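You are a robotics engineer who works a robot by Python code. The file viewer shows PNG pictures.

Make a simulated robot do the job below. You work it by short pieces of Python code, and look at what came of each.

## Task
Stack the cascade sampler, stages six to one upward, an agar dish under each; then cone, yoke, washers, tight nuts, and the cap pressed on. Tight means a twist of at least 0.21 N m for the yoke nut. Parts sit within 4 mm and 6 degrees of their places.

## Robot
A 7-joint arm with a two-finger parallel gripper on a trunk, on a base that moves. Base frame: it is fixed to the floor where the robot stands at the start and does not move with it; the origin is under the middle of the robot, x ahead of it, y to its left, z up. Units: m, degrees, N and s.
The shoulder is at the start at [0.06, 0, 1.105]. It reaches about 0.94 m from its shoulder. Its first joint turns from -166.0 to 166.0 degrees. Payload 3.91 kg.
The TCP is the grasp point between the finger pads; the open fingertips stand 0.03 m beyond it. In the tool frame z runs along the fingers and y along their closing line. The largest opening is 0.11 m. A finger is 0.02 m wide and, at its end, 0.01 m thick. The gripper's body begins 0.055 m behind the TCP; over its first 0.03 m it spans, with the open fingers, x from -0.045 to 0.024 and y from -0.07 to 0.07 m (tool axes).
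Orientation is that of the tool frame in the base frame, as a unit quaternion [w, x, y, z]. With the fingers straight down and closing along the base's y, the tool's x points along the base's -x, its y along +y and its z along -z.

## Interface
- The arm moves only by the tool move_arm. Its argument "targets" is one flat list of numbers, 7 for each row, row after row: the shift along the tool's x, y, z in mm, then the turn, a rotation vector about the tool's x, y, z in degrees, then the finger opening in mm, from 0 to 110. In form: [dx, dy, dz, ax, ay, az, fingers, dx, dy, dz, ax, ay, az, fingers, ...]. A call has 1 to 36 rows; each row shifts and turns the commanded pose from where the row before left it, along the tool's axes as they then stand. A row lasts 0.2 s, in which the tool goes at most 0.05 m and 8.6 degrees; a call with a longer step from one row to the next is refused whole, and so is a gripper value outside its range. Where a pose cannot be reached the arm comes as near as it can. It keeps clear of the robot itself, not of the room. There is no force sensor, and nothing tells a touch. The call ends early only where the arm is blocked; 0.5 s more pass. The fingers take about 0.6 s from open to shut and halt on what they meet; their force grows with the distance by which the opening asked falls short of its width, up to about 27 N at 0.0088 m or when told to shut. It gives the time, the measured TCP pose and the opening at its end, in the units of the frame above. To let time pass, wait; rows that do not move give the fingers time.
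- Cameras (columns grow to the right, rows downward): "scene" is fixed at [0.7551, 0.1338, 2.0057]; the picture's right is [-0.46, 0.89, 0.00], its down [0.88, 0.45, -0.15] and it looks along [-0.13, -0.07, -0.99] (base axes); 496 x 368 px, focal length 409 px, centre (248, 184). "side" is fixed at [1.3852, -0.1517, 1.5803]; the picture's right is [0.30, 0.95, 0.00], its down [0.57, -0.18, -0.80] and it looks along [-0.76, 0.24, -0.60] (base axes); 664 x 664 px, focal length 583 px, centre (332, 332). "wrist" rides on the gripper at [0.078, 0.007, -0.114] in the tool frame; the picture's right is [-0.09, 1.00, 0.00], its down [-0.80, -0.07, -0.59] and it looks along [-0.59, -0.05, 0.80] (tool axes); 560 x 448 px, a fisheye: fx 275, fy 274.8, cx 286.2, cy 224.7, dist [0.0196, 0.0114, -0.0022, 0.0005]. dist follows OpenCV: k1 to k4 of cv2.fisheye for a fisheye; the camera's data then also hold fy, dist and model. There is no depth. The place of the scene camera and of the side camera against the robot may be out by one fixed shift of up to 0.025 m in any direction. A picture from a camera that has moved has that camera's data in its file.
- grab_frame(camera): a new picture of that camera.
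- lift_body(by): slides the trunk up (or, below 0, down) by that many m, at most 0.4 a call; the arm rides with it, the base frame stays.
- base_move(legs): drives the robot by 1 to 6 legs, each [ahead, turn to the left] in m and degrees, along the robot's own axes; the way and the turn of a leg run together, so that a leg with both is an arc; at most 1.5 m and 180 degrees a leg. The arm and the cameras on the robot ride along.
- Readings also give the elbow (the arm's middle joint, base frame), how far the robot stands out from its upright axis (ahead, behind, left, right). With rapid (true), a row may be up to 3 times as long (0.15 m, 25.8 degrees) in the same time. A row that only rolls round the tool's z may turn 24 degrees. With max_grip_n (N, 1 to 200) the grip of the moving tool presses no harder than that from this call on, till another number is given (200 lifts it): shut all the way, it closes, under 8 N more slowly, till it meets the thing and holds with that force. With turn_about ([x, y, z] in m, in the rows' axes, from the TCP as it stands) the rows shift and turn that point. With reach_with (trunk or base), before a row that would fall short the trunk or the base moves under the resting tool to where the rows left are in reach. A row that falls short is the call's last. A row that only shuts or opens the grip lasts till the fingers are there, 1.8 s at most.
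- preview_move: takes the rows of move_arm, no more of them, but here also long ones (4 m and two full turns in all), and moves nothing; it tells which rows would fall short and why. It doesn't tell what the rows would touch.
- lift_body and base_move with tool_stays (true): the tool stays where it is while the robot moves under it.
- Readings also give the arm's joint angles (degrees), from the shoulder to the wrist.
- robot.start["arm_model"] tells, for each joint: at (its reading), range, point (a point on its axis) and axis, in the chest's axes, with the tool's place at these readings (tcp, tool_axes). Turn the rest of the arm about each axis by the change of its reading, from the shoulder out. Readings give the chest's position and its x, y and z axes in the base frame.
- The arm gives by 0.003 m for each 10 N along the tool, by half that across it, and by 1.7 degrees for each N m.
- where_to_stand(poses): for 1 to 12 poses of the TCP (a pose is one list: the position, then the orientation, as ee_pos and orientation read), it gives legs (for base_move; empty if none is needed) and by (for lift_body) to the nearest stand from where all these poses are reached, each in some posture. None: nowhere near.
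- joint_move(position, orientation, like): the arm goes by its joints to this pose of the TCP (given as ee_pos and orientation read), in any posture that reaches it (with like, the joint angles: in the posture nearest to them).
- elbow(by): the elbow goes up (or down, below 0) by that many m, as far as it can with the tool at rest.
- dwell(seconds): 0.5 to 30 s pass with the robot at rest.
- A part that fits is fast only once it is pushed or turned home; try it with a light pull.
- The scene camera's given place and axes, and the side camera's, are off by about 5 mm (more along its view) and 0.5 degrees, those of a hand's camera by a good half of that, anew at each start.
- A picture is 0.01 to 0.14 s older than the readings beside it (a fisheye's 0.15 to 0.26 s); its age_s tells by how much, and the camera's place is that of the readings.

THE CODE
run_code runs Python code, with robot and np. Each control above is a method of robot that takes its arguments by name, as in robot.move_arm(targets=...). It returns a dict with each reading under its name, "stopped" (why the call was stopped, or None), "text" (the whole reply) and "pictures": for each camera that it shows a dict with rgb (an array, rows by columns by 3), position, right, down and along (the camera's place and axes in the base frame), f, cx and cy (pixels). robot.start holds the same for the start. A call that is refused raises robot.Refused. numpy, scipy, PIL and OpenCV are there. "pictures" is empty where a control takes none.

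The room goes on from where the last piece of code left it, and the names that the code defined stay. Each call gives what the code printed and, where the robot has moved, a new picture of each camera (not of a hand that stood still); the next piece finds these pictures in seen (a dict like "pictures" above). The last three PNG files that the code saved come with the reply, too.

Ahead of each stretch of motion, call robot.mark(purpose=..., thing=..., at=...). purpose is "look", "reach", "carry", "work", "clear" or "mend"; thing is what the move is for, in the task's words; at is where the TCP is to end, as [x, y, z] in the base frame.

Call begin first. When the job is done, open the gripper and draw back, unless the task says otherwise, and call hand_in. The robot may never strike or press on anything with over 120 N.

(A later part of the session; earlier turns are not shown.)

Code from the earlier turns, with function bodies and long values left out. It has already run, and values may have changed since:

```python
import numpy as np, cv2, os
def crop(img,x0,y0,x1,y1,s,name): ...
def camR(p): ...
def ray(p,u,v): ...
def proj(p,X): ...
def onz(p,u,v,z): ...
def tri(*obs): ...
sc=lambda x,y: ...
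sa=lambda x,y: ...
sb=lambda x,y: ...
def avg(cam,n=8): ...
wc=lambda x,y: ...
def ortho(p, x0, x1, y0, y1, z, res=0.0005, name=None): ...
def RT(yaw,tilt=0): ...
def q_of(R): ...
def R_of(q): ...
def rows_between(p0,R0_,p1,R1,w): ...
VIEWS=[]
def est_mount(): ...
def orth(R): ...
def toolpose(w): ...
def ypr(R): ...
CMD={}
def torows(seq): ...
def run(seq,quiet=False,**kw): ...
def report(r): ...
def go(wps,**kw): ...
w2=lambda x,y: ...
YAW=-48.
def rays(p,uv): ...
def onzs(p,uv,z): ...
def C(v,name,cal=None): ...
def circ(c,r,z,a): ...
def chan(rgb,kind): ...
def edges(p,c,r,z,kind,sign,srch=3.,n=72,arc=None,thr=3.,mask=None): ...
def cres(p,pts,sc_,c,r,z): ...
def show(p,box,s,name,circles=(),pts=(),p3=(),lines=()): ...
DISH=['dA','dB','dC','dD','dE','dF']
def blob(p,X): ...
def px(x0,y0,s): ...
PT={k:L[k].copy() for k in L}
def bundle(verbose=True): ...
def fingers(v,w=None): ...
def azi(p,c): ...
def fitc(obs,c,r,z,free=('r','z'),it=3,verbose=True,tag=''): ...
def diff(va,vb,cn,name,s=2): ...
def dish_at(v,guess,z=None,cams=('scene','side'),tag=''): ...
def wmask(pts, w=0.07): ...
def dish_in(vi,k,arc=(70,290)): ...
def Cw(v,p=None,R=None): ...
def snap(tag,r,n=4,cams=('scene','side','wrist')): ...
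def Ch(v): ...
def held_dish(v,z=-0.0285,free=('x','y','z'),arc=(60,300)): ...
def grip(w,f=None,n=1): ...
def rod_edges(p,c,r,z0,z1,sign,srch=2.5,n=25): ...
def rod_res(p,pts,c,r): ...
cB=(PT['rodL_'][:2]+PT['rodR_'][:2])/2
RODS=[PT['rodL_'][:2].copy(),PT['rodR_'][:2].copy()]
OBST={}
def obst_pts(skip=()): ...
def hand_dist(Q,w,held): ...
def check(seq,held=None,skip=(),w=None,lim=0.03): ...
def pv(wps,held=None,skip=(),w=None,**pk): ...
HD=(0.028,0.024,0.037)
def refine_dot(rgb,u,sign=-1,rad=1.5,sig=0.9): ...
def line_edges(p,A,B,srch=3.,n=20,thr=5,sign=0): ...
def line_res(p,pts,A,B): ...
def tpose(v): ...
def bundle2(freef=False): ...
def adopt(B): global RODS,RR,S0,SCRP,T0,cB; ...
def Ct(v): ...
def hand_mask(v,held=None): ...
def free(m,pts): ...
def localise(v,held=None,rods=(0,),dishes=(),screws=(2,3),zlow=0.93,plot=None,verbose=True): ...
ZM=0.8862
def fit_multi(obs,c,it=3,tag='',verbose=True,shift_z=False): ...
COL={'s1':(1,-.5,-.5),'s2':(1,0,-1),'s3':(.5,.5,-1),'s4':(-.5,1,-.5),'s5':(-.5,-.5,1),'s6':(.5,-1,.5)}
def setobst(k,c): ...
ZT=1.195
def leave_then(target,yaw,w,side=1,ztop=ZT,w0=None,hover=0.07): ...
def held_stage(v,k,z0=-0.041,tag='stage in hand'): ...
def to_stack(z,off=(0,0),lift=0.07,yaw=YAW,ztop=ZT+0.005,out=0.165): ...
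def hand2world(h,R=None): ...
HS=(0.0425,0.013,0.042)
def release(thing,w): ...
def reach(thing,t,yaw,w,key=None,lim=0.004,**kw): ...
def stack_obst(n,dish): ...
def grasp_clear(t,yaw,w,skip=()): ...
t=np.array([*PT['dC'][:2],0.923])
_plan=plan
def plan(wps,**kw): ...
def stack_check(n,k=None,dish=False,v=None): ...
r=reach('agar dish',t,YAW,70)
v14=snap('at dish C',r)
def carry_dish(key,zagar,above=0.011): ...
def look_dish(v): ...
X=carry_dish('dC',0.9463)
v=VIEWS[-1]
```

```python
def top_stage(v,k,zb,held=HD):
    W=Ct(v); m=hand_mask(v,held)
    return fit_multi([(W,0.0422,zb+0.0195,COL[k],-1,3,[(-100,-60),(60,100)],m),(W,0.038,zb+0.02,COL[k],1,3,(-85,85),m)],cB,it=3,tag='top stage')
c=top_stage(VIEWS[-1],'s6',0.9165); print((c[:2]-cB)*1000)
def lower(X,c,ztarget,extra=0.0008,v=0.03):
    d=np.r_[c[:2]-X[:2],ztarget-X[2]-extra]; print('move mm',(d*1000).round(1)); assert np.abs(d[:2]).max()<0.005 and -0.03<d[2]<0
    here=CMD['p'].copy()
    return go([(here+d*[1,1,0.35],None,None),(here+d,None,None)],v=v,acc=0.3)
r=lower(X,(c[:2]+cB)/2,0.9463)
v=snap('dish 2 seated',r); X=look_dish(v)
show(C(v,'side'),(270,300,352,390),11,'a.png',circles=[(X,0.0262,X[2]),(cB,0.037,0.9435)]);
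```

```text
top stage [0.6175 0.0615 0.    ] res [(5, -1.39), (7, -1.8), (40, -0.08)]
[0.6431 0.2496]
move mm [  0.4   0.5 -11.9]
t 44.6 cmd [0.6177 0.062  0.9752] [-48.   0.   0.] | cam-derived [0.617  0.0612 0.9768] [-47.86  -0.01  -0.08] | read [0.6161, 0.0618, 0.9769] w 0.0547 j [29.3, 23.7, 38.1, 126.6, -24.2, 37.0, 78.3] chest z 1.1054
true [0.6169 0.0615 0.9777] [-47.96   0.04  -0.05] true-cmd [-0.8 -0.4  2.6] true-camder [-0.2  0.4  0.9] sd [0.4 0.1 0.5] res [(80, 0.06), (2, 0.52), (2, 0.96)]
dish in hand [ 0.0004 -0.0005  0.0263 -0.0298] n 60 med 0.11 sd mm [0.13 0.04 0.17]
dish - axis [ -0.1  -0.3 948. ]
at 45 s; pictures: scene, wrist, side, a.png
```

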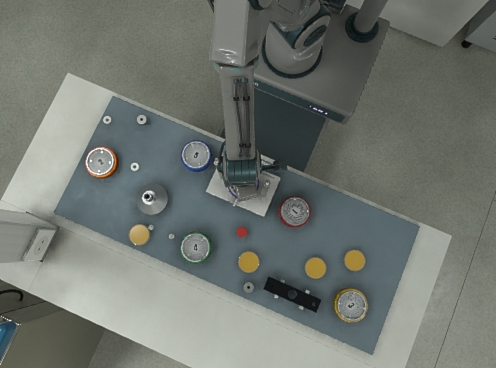

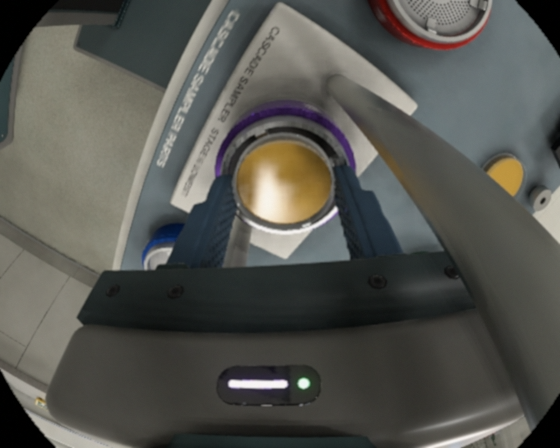

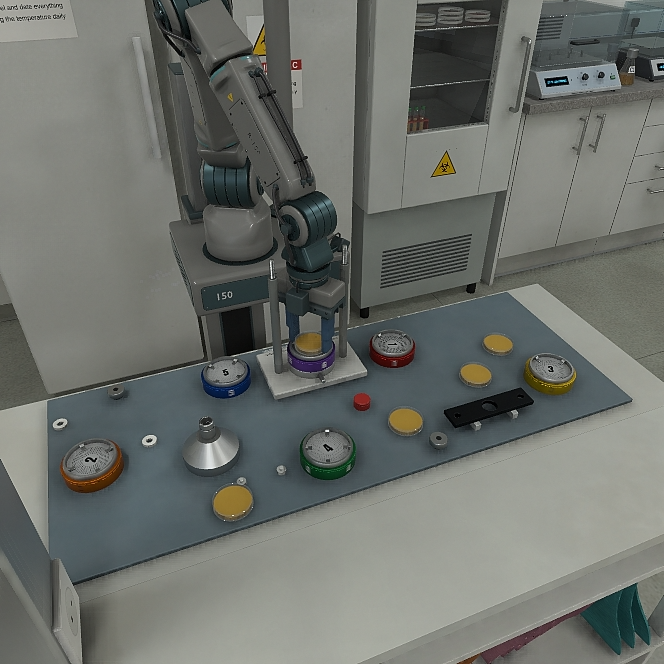

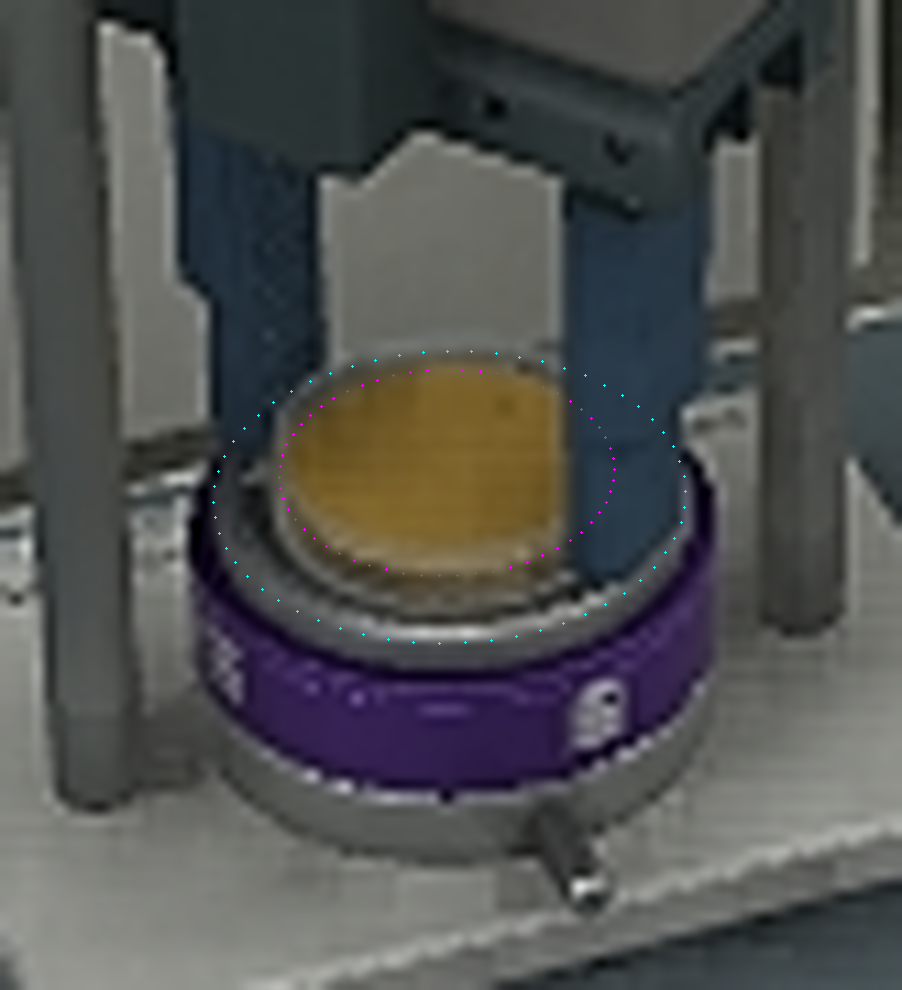

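```python
r=release('agar dish',72)
v=snap('dish 2 released',r); X=look_dish(v)
OBST['rods']=[(c[0],c[1],0.007,0.9,1.091) for c in RODS]+[(c[0],c[1],0.004,1.091,1.124) for c in RODS]
for k in('s1','s2','s3','s4','s5'): PT[k+'m']=(PT[k][:2]+PT[k+'c'])/2; setobst(k,PT[k+'m'])
for k in('s5','s4','s3','s2','s1'): print(k,[(y,grasp_clear([*PT[k+'m'],0.926],y,100,(k,))) for y in(-48,-70,-90,-25,0)])
stack_obst(1,True)
t=np.array([*PT['s5m'],0.926]); seq=plan(leave_then(t,YAW,100)); check(seq)
```

```text
STOPPED time: 45.4
ee_pos: [0.6156, 0.0617, 0.9769]
orientation: [-0.001, 0.407, 0.913, 0.001]
width: 0.0644
joint angles: [29.5, 23.5, 38.2, 126.8, -24.1, 36.8, 78.2]
elbow: [0.4036, -0.0454, 1.4402]
joints allow a turn about the tool's z of: [180.0, -290.0]
trunk travel left (down, up): [-0.55, 0.06]
robot x, y, heading: [0.1713, 0.0049, 4.1]
stands out: [0.506, 0.251, 0.258, 0.258]
chest position: [0.1713, 0.0073, 1.1051]
chest axes: [[0.9973, 0.0729, 0.0001], [-0.0729, 0.9973, -0.0001], [-0.0001, 0.0001, 1.0]]
stopped in row 1: the arm was blocked; the commanded pose is now the measured one
true [0.6164 0.0614 0.9782] [-48.     0.04   0.11] true-cmd [-1.3 -0.6  3. ] true-camder [-0.8 -0.4  1.8] sd [0.4 0.1 0.5] res [(79, 0.05), (2, 0.52), (2, 0.99)]
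dish in hand [ 0.      0.0004  0.0263 -0.0294] n 60 med 0.1 sd mm [0.14 0.04 0.18]
dish - axis [ -0.1   0.4 948.8]
s5 [(-48, []), (-70, [('rods', np.float64(18.9))]), (-90, [('rods', np.float64(0.0))]), (-25, [('rods', np.float64(18.6))]), (0, [('rods', np.float64(18.3))])]
s4 [(-48, []), (-70, []), (-90, []), (-25, [('k2', np.float64(18.4))]), (0, [('k2', np.float64(6.1))])]
s3 [(-48, []), (-70, []), (-90, []), (-25, []), (0, [])]
s2 [(-48, []), (-70, []), (-90, []), (-25, []), (0, [('w2', np.float64(18.5))])]
s1 [(-48, []), (-70, []), (-90, []), (-25, []), (0, [])]
clearances mm: [(('stack', 'fing'), np.float64(6.2), [0.618, 0.062, 0.98]), (('s5', 'fing'), np.float64(8.0), [0.603, -0.088, 0.926]), (('rods', 'wrist'), np.float64(9.3), [0.618, 0.062, 0.99]), (('rods', 'body'), np.float64(12.7), [0.618, 0.062, 0.984]), (('rods', 'cam'), np.float64(14.4), [0.618, 0.062, 0.984]), (('rods', 'fing'), np.float64(27.4), [0.618, 0.062, 0.98])]
at 45 s; pictures: scene, wrist, side
```

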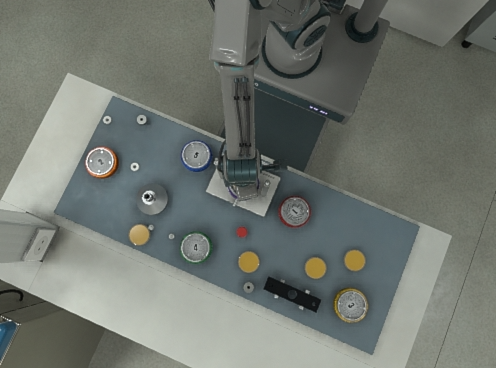

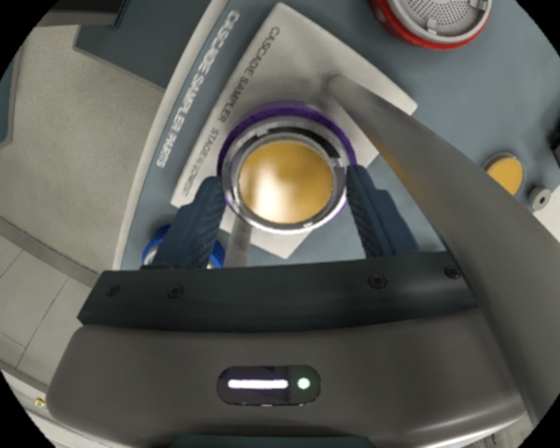

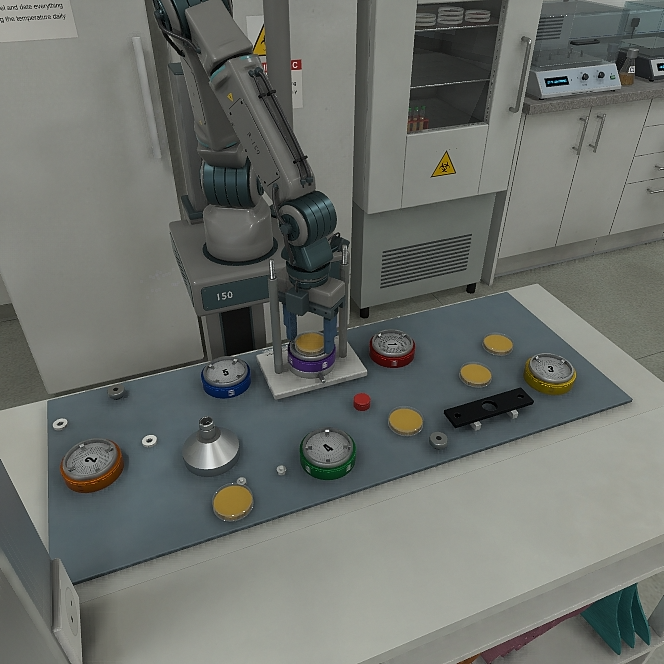

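```python
v=VIEWS[-1]
print(toolpose(v['wrist'])[0],ypr(toolpose(v['wrist'])[1]),v['p'],ypr(v['R']))
def fingers_t(v,w):
    tp,tR=tpose(v); return [tp+tR@np.array([sx*.0095,sy*(w/2+t),0.03]) for sx in(-1,1) for sy in(-1,1) for t in(0,0.01)]
show(C(v,'side'),(278,315,348,385),16,'a.png',circles=[(cB,0.037,0.9435)],p3=fingers_t(v,0.07));
show(Ct(v),(190,90,390,270),6,'b.png',circles=[(cB,0.037,0.9435),(cB,0.0338,0.9435)],p3=fingers_t(v,0.07));
crop(v['side']['rgb'],260,190,370,330,8,'c.png')
```

```text
[0.6171 0.0618 0.9764] [-47.9167   0.0591   0.1066] [0.6156 0.0617 0.9769] [-48.0529   0.1514   0.058 ]
at 45 s; pictures: a.png, b.png, c.png
```

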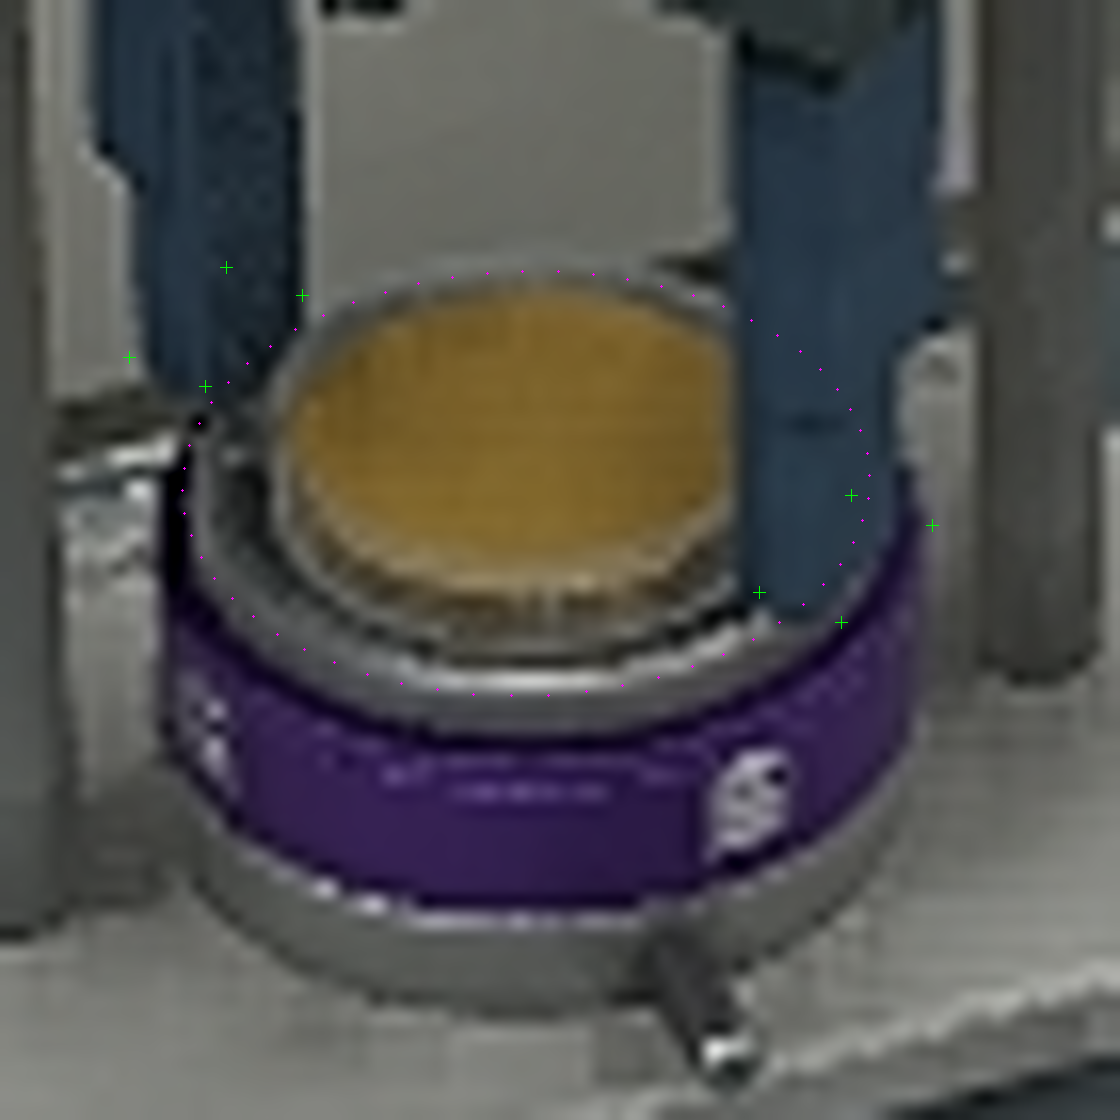

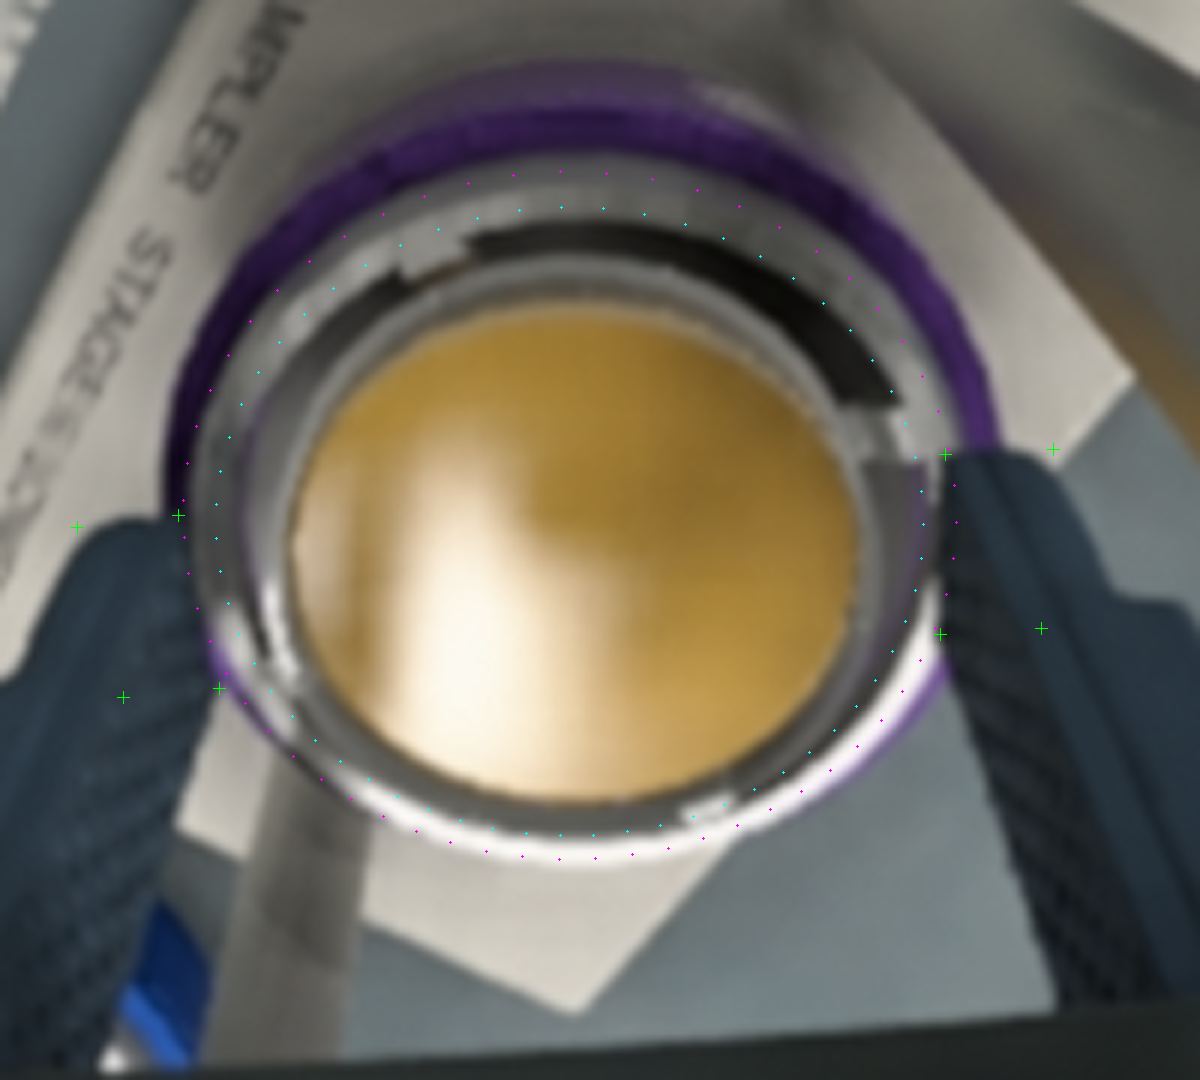

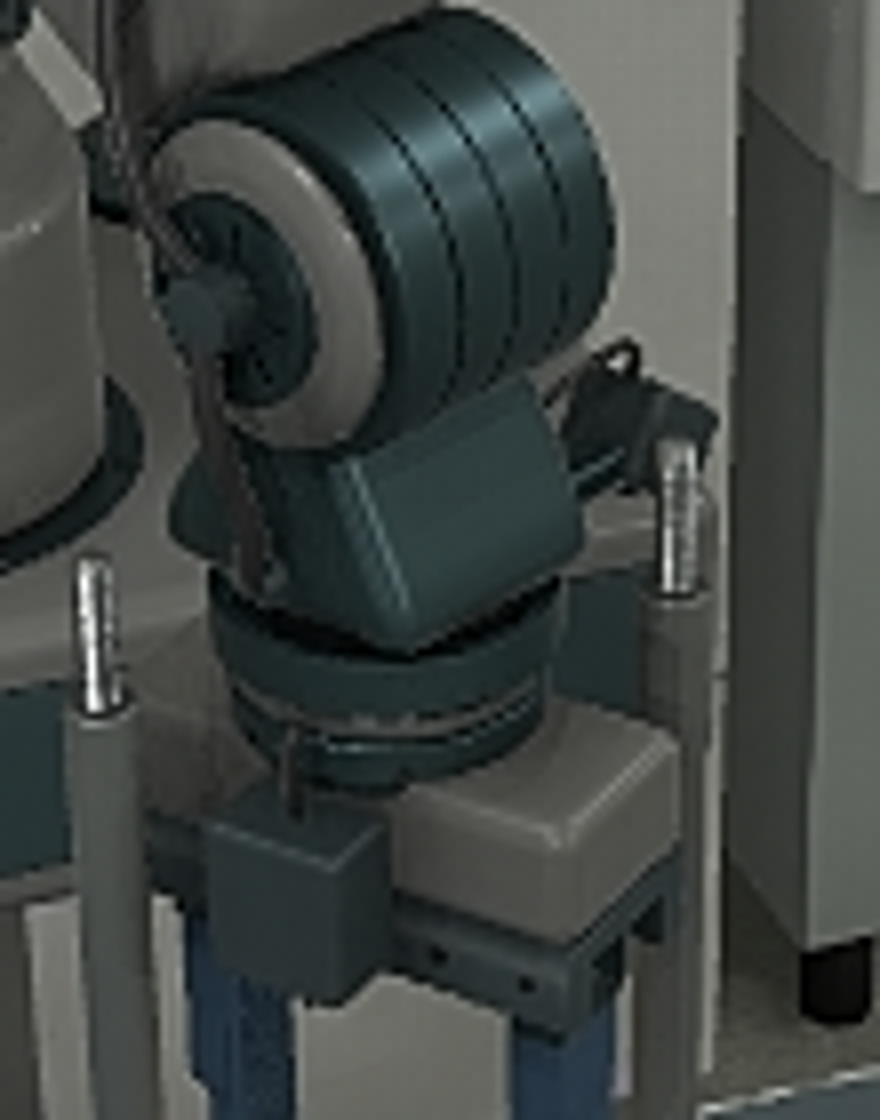

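```python
def sync(v=None):
    w=(v['wrist'] if v else robot.grab_frame(camera='wrist')['pictures']['wrist']); CMD['p'],CMD['R']=toolpose(w)
sync(v); CMD['w']=72.
def leave_then(target,yaw,w,ztop=ZT,w0=None,hover=0.07,out=0.16):
    here=CMD['p'].copy(); t=np.array(target,float); d=t[:2]-cB; dist=np.linalg.norm(d); u=d/dist
    o=cB+u*min(out,dist); y0=ypr(CMD['R'])[0]
    return [([here[0],here[1],ztop],y0,w0),([*o,ztop],y0+(yaw-y0)*0.5,w),([t[0],t[1],t[2]+hover],yaw,w),(t,yaw,w)]
r=reach('stage five',t,YAW,100)
v=snap('at stage 5',r); held_stage(v,'s5',ZM-0.926); stack_check(1,dish=True)
```

```text
clearances mm: [(('stack', 'fing'), np.float64(7.4), [0.617, 0.062, 0.981]), (('s5', 'fing'), np.float64(8.0), [0.603, -0.088, 0.926]), (('rods', 'wrist'), np.float64(9.7), [0.617, 0.062, 0.991]), (('rods', 'body'), np.float64(12.0), [0.617, 0.062, 0.981]), (('rods', 'cam'), np.float64(15.0), [0.617, 0.062, 0.985]), (('rods', 'fing'), np.float64(27.2), [0.617, 0.062, 0.981])]
17 every row is in reach
t 49.3 cmd [ 0.6032 -0.0882  0.926 ] [-48.   0.   0.] | cam-derived [ 0.602  -0.088   0.9272] [-47.69   0.08  -0.19] | read [0.6023, -0.0866, 0.9272] w 0.0997 j [41.0, 27.9, 25.6, 128.8, -25.2, 28.3, 56.5] chest z 1.1051
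stage in hand [  2.8   1.2 -41.2]
dish in seat: off mm [-1.3  0.8] agar z 0.9476 over shoulder 11.1
at 49 s; pictures: scene, wrist, side, a.png
```

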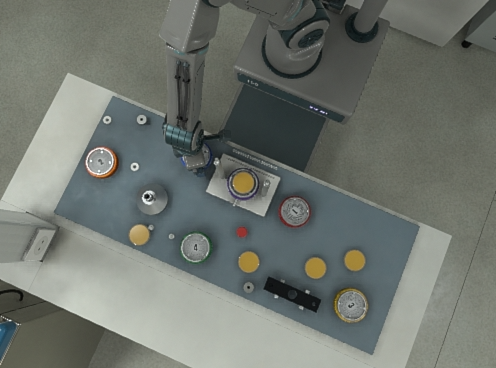

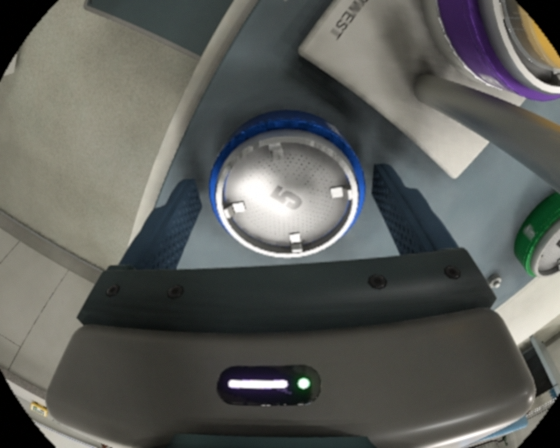

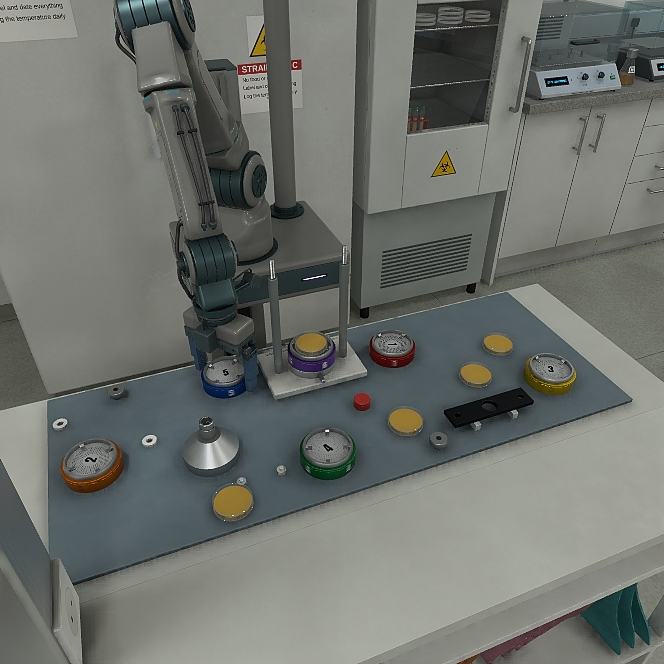

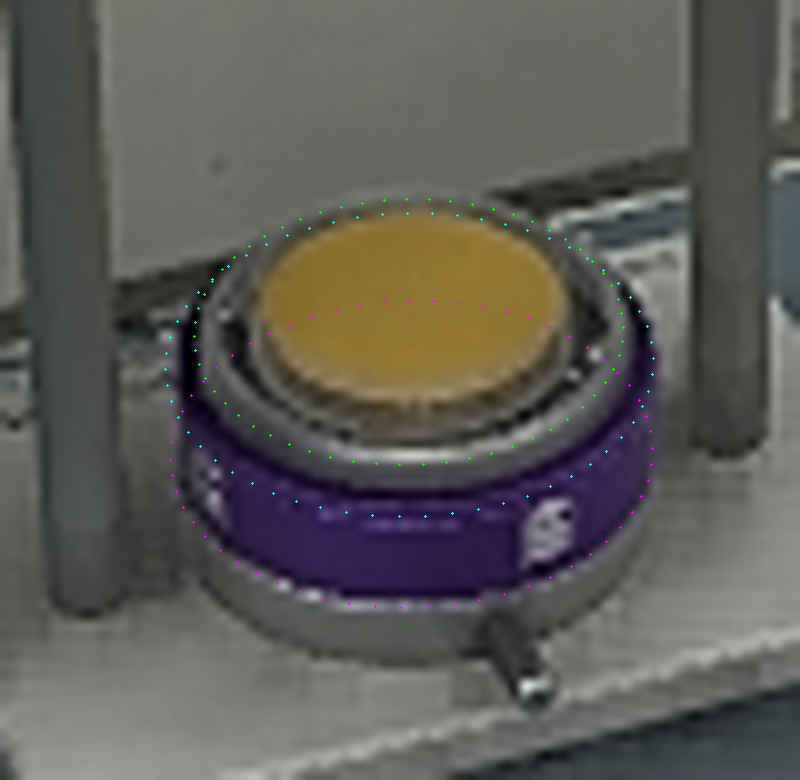

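```python
PITCH=0.022; ZS=0.9165
def stack_obst(n,dish):
    z=ZS+n*PITCH
    OBST['stack']=[(*cB,0.0425,0.9,z),(*cB,0.037,0.9,z+0.006)]+([(*cB,0.028,0.9,z+0.014)] if dish else [])
def stack_check(n,dish=False,v=None):
    v=v or VIEWS[-1]; S=C(v,'side'); T=C(v,'scene'); z=ZS+n*PITCH
    if dish:
        xs=fitc([(S,'yel',-1,3,(80,280)),(T,'yel',-1,3,None)],cB,0.0262,z+0.009,free=('x','y','z'),verbose=False)[0]; print('dish in seat: off mm',((xs[:2]-cB)*1000).round(1),'agar z',xs[3].round(4),'over shoulder',round((xs[3]-z)*1000,1))
    circles=[(cB,0.0422,ZS+i*PITCH) for i in range(n+1)]+[(cB,0.037,z+0.006)]
    u=proj(S,np.r_[cB,z]); show(S,(u[0]-40,u[1]-35,u[0]+40,390),10,'a.png',circles=circles[-3:])
def look_stage(v,k):
    localise(v,HS,zlow=0.95); h=held_stage(v,k); X=v['tp']+hand2world(h,v['tR']); print('stage - axis',((X-np.r_[cB,0])*1000).round(1)); return X
def carry_stage(k,n,name,h0):
    if np.hypot(*h0[:2])>0.002:
        run([(CMD['p']+hand2world(np.r_[h0[:2],0],CMD['R']),CMD['R'],94.)],quiet=True)
    r=grip(0,18); v=snap(name+' gripped',r,cams=('wrist',)); h=held_stage(v,k)
    assert 0.081<r['width']<0.086,r['width']
    OBST.pop(k,None); stack_obst(n,False)
    off=-hand2world(np.r_[h[:2],0])[:2]; z=ZS+n*PITCH-h[2]
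    seq=plan(to_stack(z+0.012,off)); check(seq,HS,w=84)
    pr=robot.preview_move(targets=torows(seq[:36]))['text']; assert 'every row' in pr,pr
    robot.mark(purpose='carry',thing=name,at=[float(cB[0]),float(cB[1]),float(z)])
    r=run(seq); v=snap(name+' above stack',r); X=look_stage(v,k)
    u=proj(C(v,'side'),X); show(C(v,'side'),(u[0]-42,u[1]-45,u[0]+42,u[1]+40),11,'a.png',circles=[(X,0.0422,X[2]),(X,0.037,X[2]+0.027),(cB,0.0422,ZS+n*PITCH)])
    return X
X=carry_stage('s5',1,'stage five',held_stage(v,'s5',ZM-0.926))
```

```text
stage in hand [  2.8   1.2 -41.2]
t 51.1 cmd [ 0.606  -0.0895  0.926 ] [-48.   0.   0.] | cam-derived [ 0.6066 -0.0895  0.9276] [-47.79  -0.08  -0.14] | read [0.6053, -0.0894, 0.9277] w 0.0835 j [41.1, 28.0, 25.6, 128.2, -25.1, 28.5, 56.2] chest z 1.1051
stage in hand [ -1.3  -0.4 -41.6]
clearances mm: [(('stack', 'held'), np.float64(5.6), [0.618, 0.061, 0.992]), (('rods', 'held'), np.float64(8.5), [0.617, 0.054, 1.171]), (('rods', 'wrist'), np.float64(9.2), [0.618, 0.061, 0.992]), (('rods', 'body'), np.float64(12.0), [0.618, 0.061, 1.001]), (('rods', 'cam'), np.float64(14.2), [0.618, 0.061, 0.992]), (('stack', 'fing'), np.float64(18.2), [0.618, 0.061, 0.992]), (('rods', 'fing'), np.float64(26.7), [0.618, 0.061, 0.992])]
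t 55.0 cmd [0.618  0.0606 0.9921] [-48.   0.   0.] | cam-derived [0.6167 0.0604 0.9937] [-47.66   0.03  -0.23] | read [0.616, 0.0622, 0.9945] w 0.0837 j [30.9, 21.6, 39.6, 125.9, -21.8, 39.3, 76.0] chest z 1.1058
true [0.6166 0.0605 0.9942] [-47.71   0.05  -0.21] true-cmd [-1.3 -0.1  2. ] true-camder [-0.   0.1  0.5] sd [0.3 0.1 0.5] res [(70, 0.05), (2, 1.38), (2, 0.22)]
stage in hand [ -1.   -0.4 -41.8]
stage - axis [ -1.3  -0.4 952.4]
at 55 s; pictures: scene, wrist, side, a.png
```

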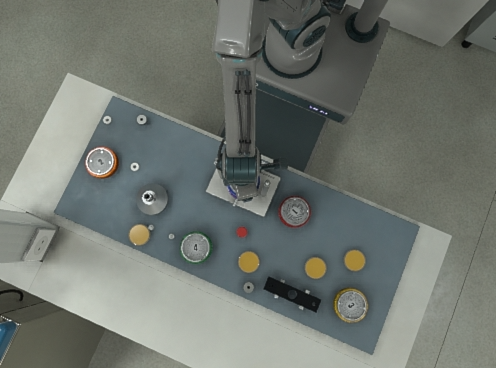

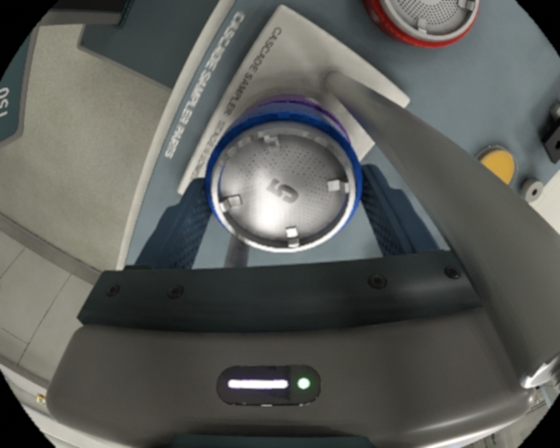

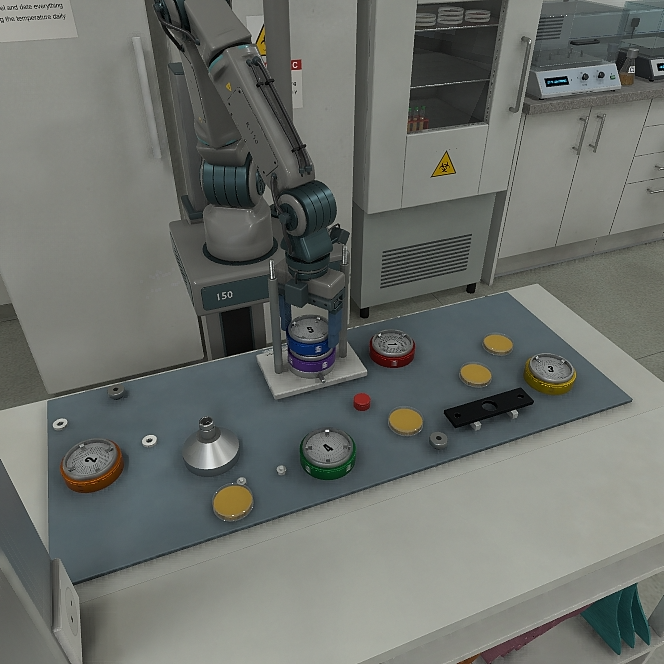

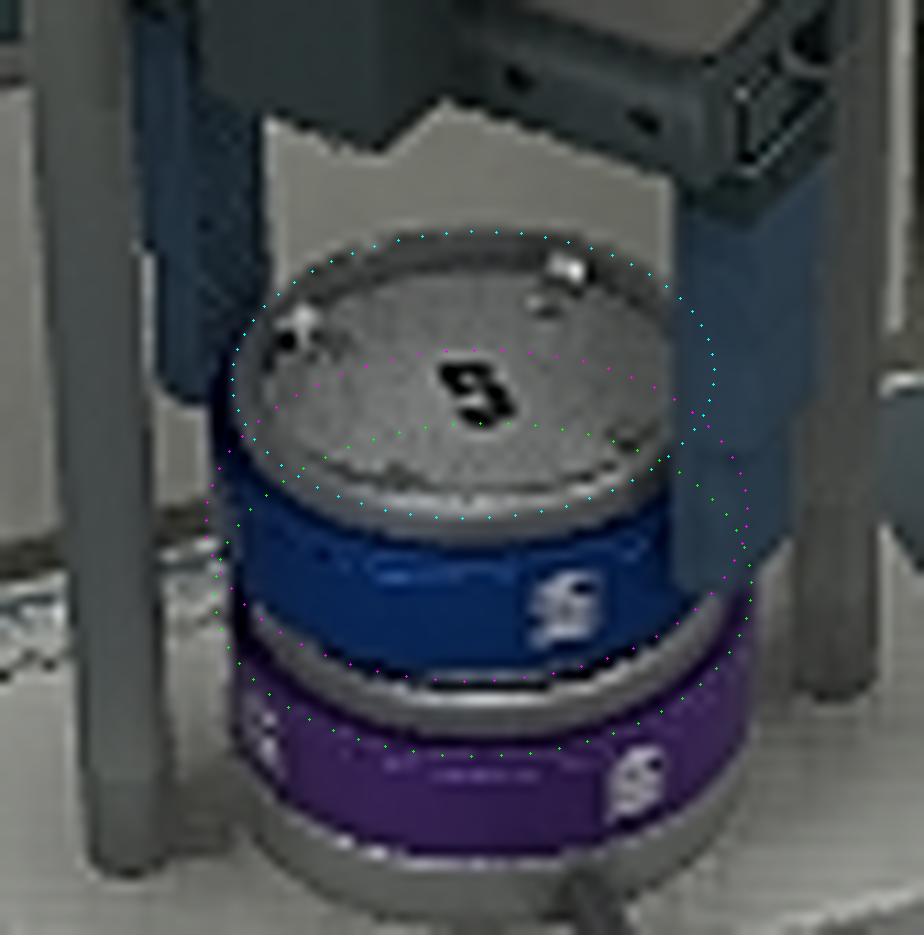

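```python
def finish_stage(X,k,n,c):
    r=lower(X,c,ZS+n*PITCH,extra=0.0004)
    v=snap(k+' seated',r); X=look_stage(v,k)
    u=proj(C(v,'side'),X); show(C(v,'side'),(u[0]-42,u[1]-45,u[0]+42,u[1]+40),11,'a.png',circles=[(X,0.0422,X[2]),(X,0.037,X[2]+0.027),(cB,0.0422,ZS+n*PITCH)])
    return X
X=finish_stage(X,'s5',1,cB+[0.0004,0.0007])
```

```text
move mm [  1.7   1.1 -14.3]
t 56.1 cmd [0.6197 0.0617 0.9778] [-48.   0.   0.] | cam-derived [0.6178 0.0609 0.9794] [-47.76   0.13  -0.1 ] | read [0.6185, 0.0625, 0.9798] w 0.0838 j [30.5, 23.8, 39.5, 126.2, -24.7, 37.7, 78.7] chest z 1.1053
true [0.6188 0.0611 0.9806] [-47.78   0.07  -0.15] true-cmd [-0.9 -0.6  2.8] true-camder [0.9 0.1 1.2] sd [0.3 0.1 0.6] res [(70, 0.06), (2, 0.6), (2, 0.29)]
stage in hand [ -1.1  -0.4 -41.7]
stage - axis [  0.8   0.3 938.9]
at 56 s; pictures: scene, wrist, side, a.png
```

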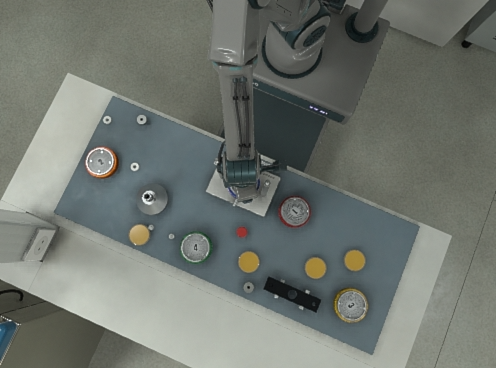

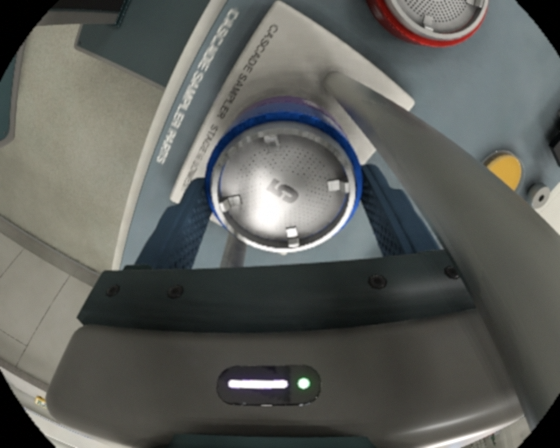

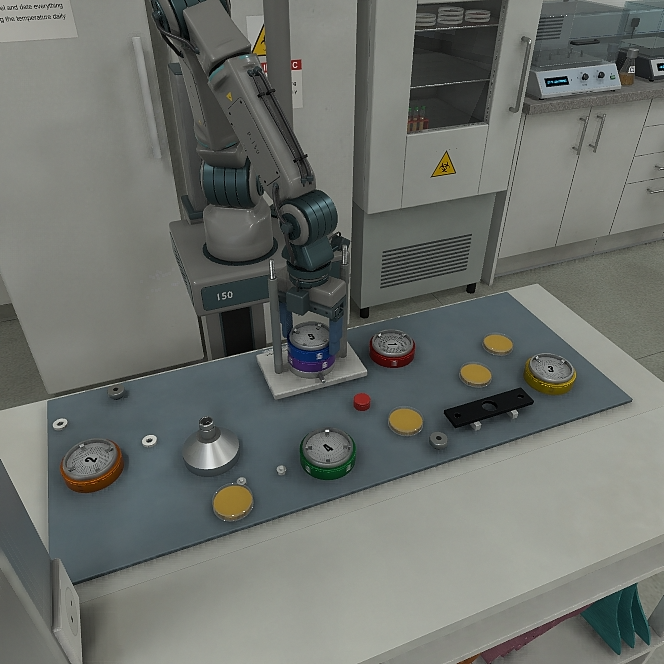

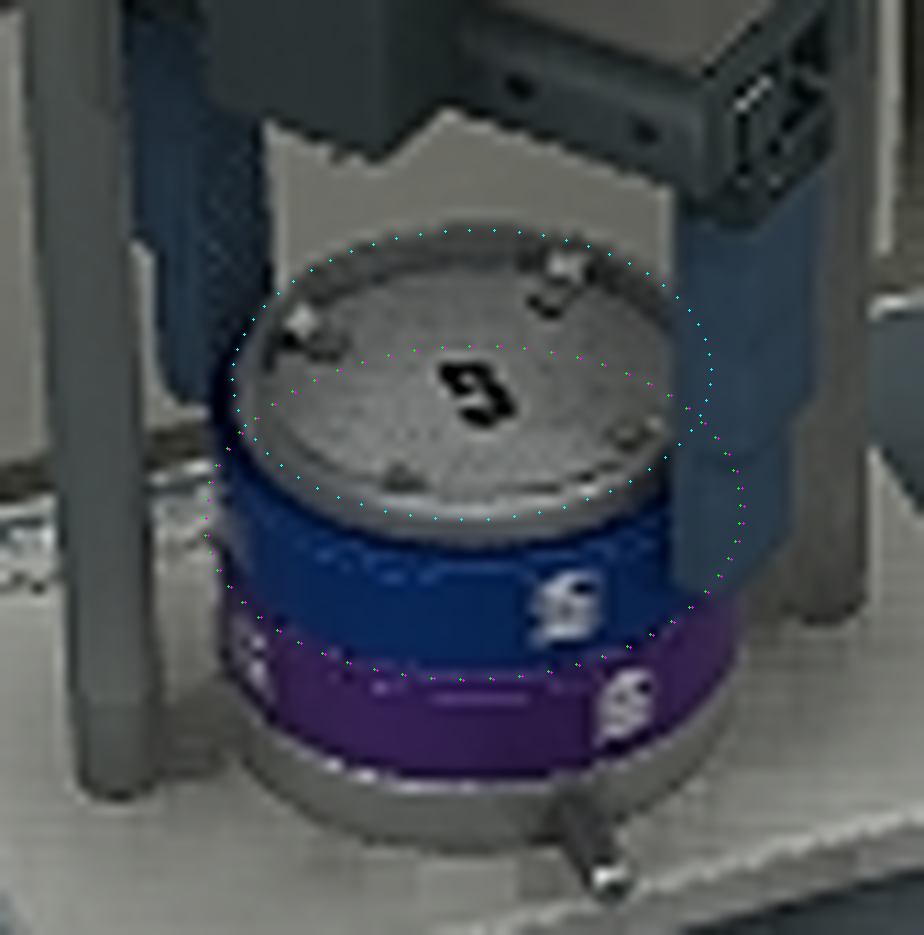

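```python
_run=run
def run(seq,quiet=False,**kw):
    r=_run(seq,quiet=True,**kw)
    if r['stopped']: sync()
    if not quiet: report(r)
    return r
r=release('stage five',98); assert not r['stopped']
stack_obst(2,False)
t=np.array([*PT['dD'][:2],0.9238])
r=reach('agar dish',t,YAW,70)
v=snap('at dish D',r); held_dish(v); stack_check(2)
```

```text
clearances mm: [(('stack', 'fing'), np.float64(4.1), [0.62, 0.062, 0.982]), (('dD', 'fing'), np.float64(7.0), [0.721, 0.331, 0.928]), (('rods', 'wrist'), np.float64(9.8), [0.62, 0.062, 0.982]), (('rods', 'cam'), np.float64(12.4), [0.62, 0.062, 0.986]), (('rods', 'body'), np.float64(14.0), [0.62, 0.062, 0.986]), (('yoke', 'fing'), np.float64(18.9), [0.721, 0.331, 0.928]), (('rods', 'fing'), np.float64(27.3), [0.62, 0.062, 1.091])]
19 every row is in reach
t 60.9 cmd [0.7211 0.331  0.9238] [-48.   0.   0.] | cam-derived [0.7212 0.3301 0.923 ] [-47.89  -0.01  -0.35] | read [0.721, 0.3326, 0.9227] w 0.0698 j [-6.0, 52.8, 36.9, 85.8, -36.4, 54.2, 106.1] chest z 1.1044
dish in hand [ 0.0002  0.0013  0.0263 -0.0313] n 60 med 0.1 sd mm [0.14 0.04 0.18]
at 61 s; pictures: scene, wrist, side, a.png
```

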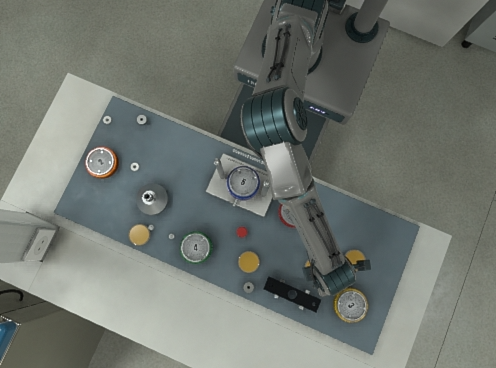

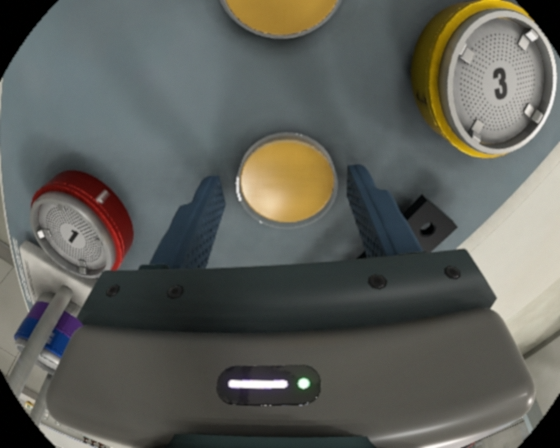

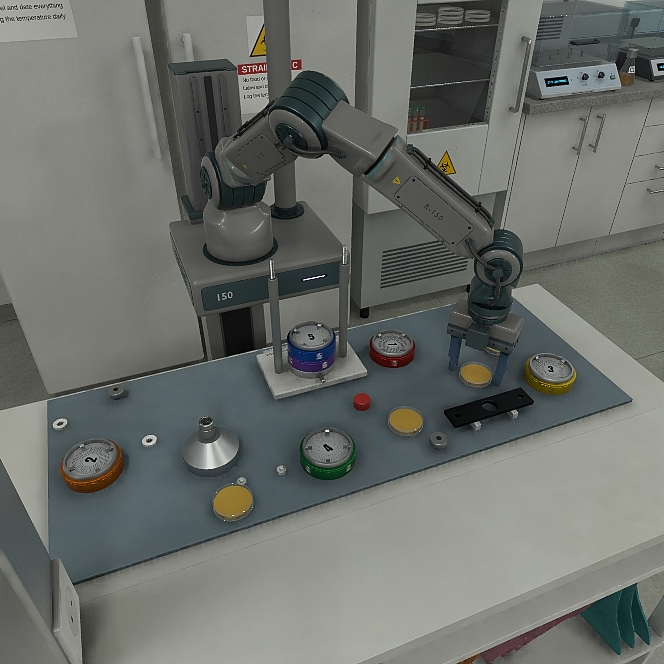

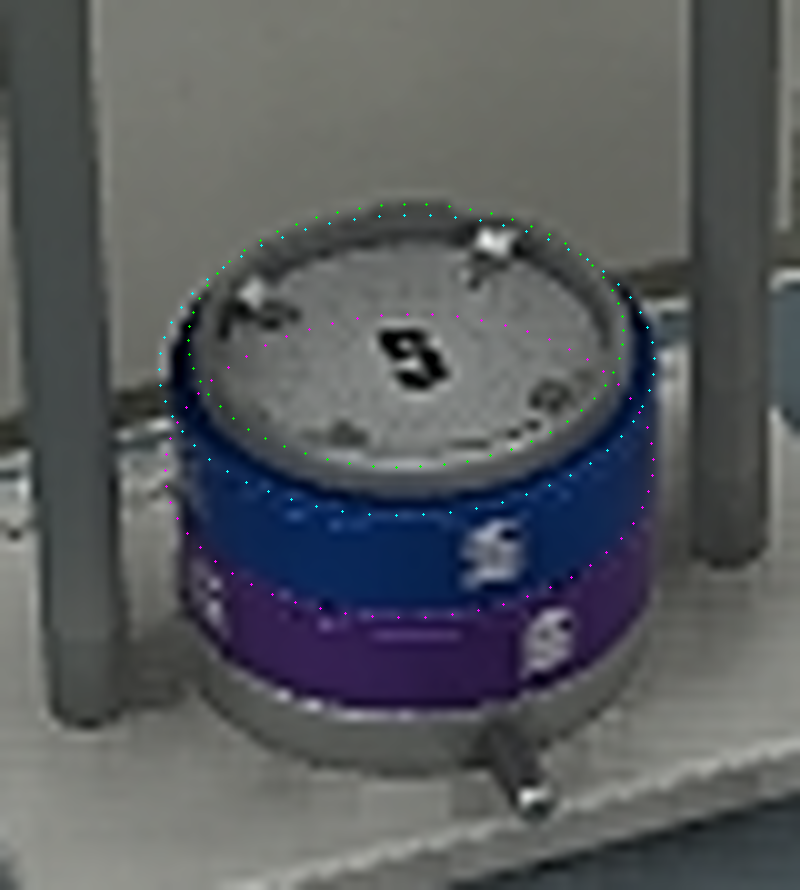

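```python
def trim(h,zwant,w):
    d=hand2world(np.r_[h[:2],0],CMD['R'])*(np.hypot(*h[:2])>0.002); dz=h[3]-zwant; d[2]=dz if abs(dz)>0.0009 else 0
    if np.abs(d).max()>0: print('trim',(d*1000).round(1)); run([(CMD['p']+d,CMD['R'],float(w))],quiet=True)
trim(held_dish(v),-0.0301,65)
ZA=lambda n:0.9260+n*PITCH
X=carry_dish('dD',ZA(2))
v=VIEWS[-1]; c=top_stage(v,'s5',ZS+PITCH+0.001); print((c[:2]-cB)*1000)
show(Ct(v),(190,80,390,280),5,'b.png',circles=[(c,0.037,ZS+2*PITCH+0.006),(c,0.0338,ZS+2*PITCH+0.006)]);
```

```text
dish in hand [ 0.0002  0.0013  0.0263 -0.0313] n 60 med 0.1 sd mm [0.14 0.04 0.18]
trim [ 0.   0.  -1.2]
t 63.1 cmd [0.7211 0.331  0.9226] [-48.   0.   0.] | cam-derived [0.7208 0.3304 0.9231] [-47.9   -0.06  -0.37] | read [0.7206, 0.3329, 0.9229] w 0.055 j [-6.1, 52.8, 36.8, 85.8, -36.3, 54.2, 106.2] chest z 1.1044
dish in hand [ 0.001  -0.0004  0.0263 -0.0292] n 60 med 0.11 sd mm [0.15 0.04 0.2 ]
clearances mm: [(('stack', 'held'), np.float64(6.7), [0.616, 0.062, 1.01]), (('rods', 'wrist'), np.float64(11.9), [0.616, 0.062, 1.01]), (('rods', 'body'), np.float64(12.1), [0.616, 0.062, 1.018]), (('stack', 'fing'), np.float64(13.7), [0.616, 0.062, 1.01]), (('rods', 'cam'), np.float64(18.2), [0.616, 0.062, 1.01]), (('yoke', 'fing'), np.float64(22.2), [0.721, 0.331, 0.927]), (('rods', 'held'), np.float64(23.9), [0.616, 0.062, 1.01])]
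t 67.2 cmd [0.6165 0.0623 1.0102] [-48.   0.   0.] | cam-derived [0.6149 0.0632 1.011 ] [-47.79   0.11  -0.02] | read [0.6141, 0.0638, 1.0111] w 0.055 j [33.7, 19.5, 43.0, 125.5, -19.8, 41.8, 74.6] chest z 1.105
true [0.6151 0.0629 1.0117] [-47.88   0.14  -0.02] true-cmd [-1.3  0.6  1.5] true-camder [ 0.2 -0.3  0.7] sd [0.4 0.1 0.4] res [(76, 0.07), (2, 1.12), (2, 0.47)]
dish in hand [ 0.0012 -0.0004  0.0263 -0.0295] n 60 med 0.12 sd mm [0.14 0.04 0.18]
dish - axis [ -1.2   0.5 982.2]
top stage [0.6177 0.0619 0.    ] res [(4, -0.71), (6, -1.25), (38, 0.09)]
[0.898  0.6175]
at 67 s; pictures: scene, wrist, side, b.png
```

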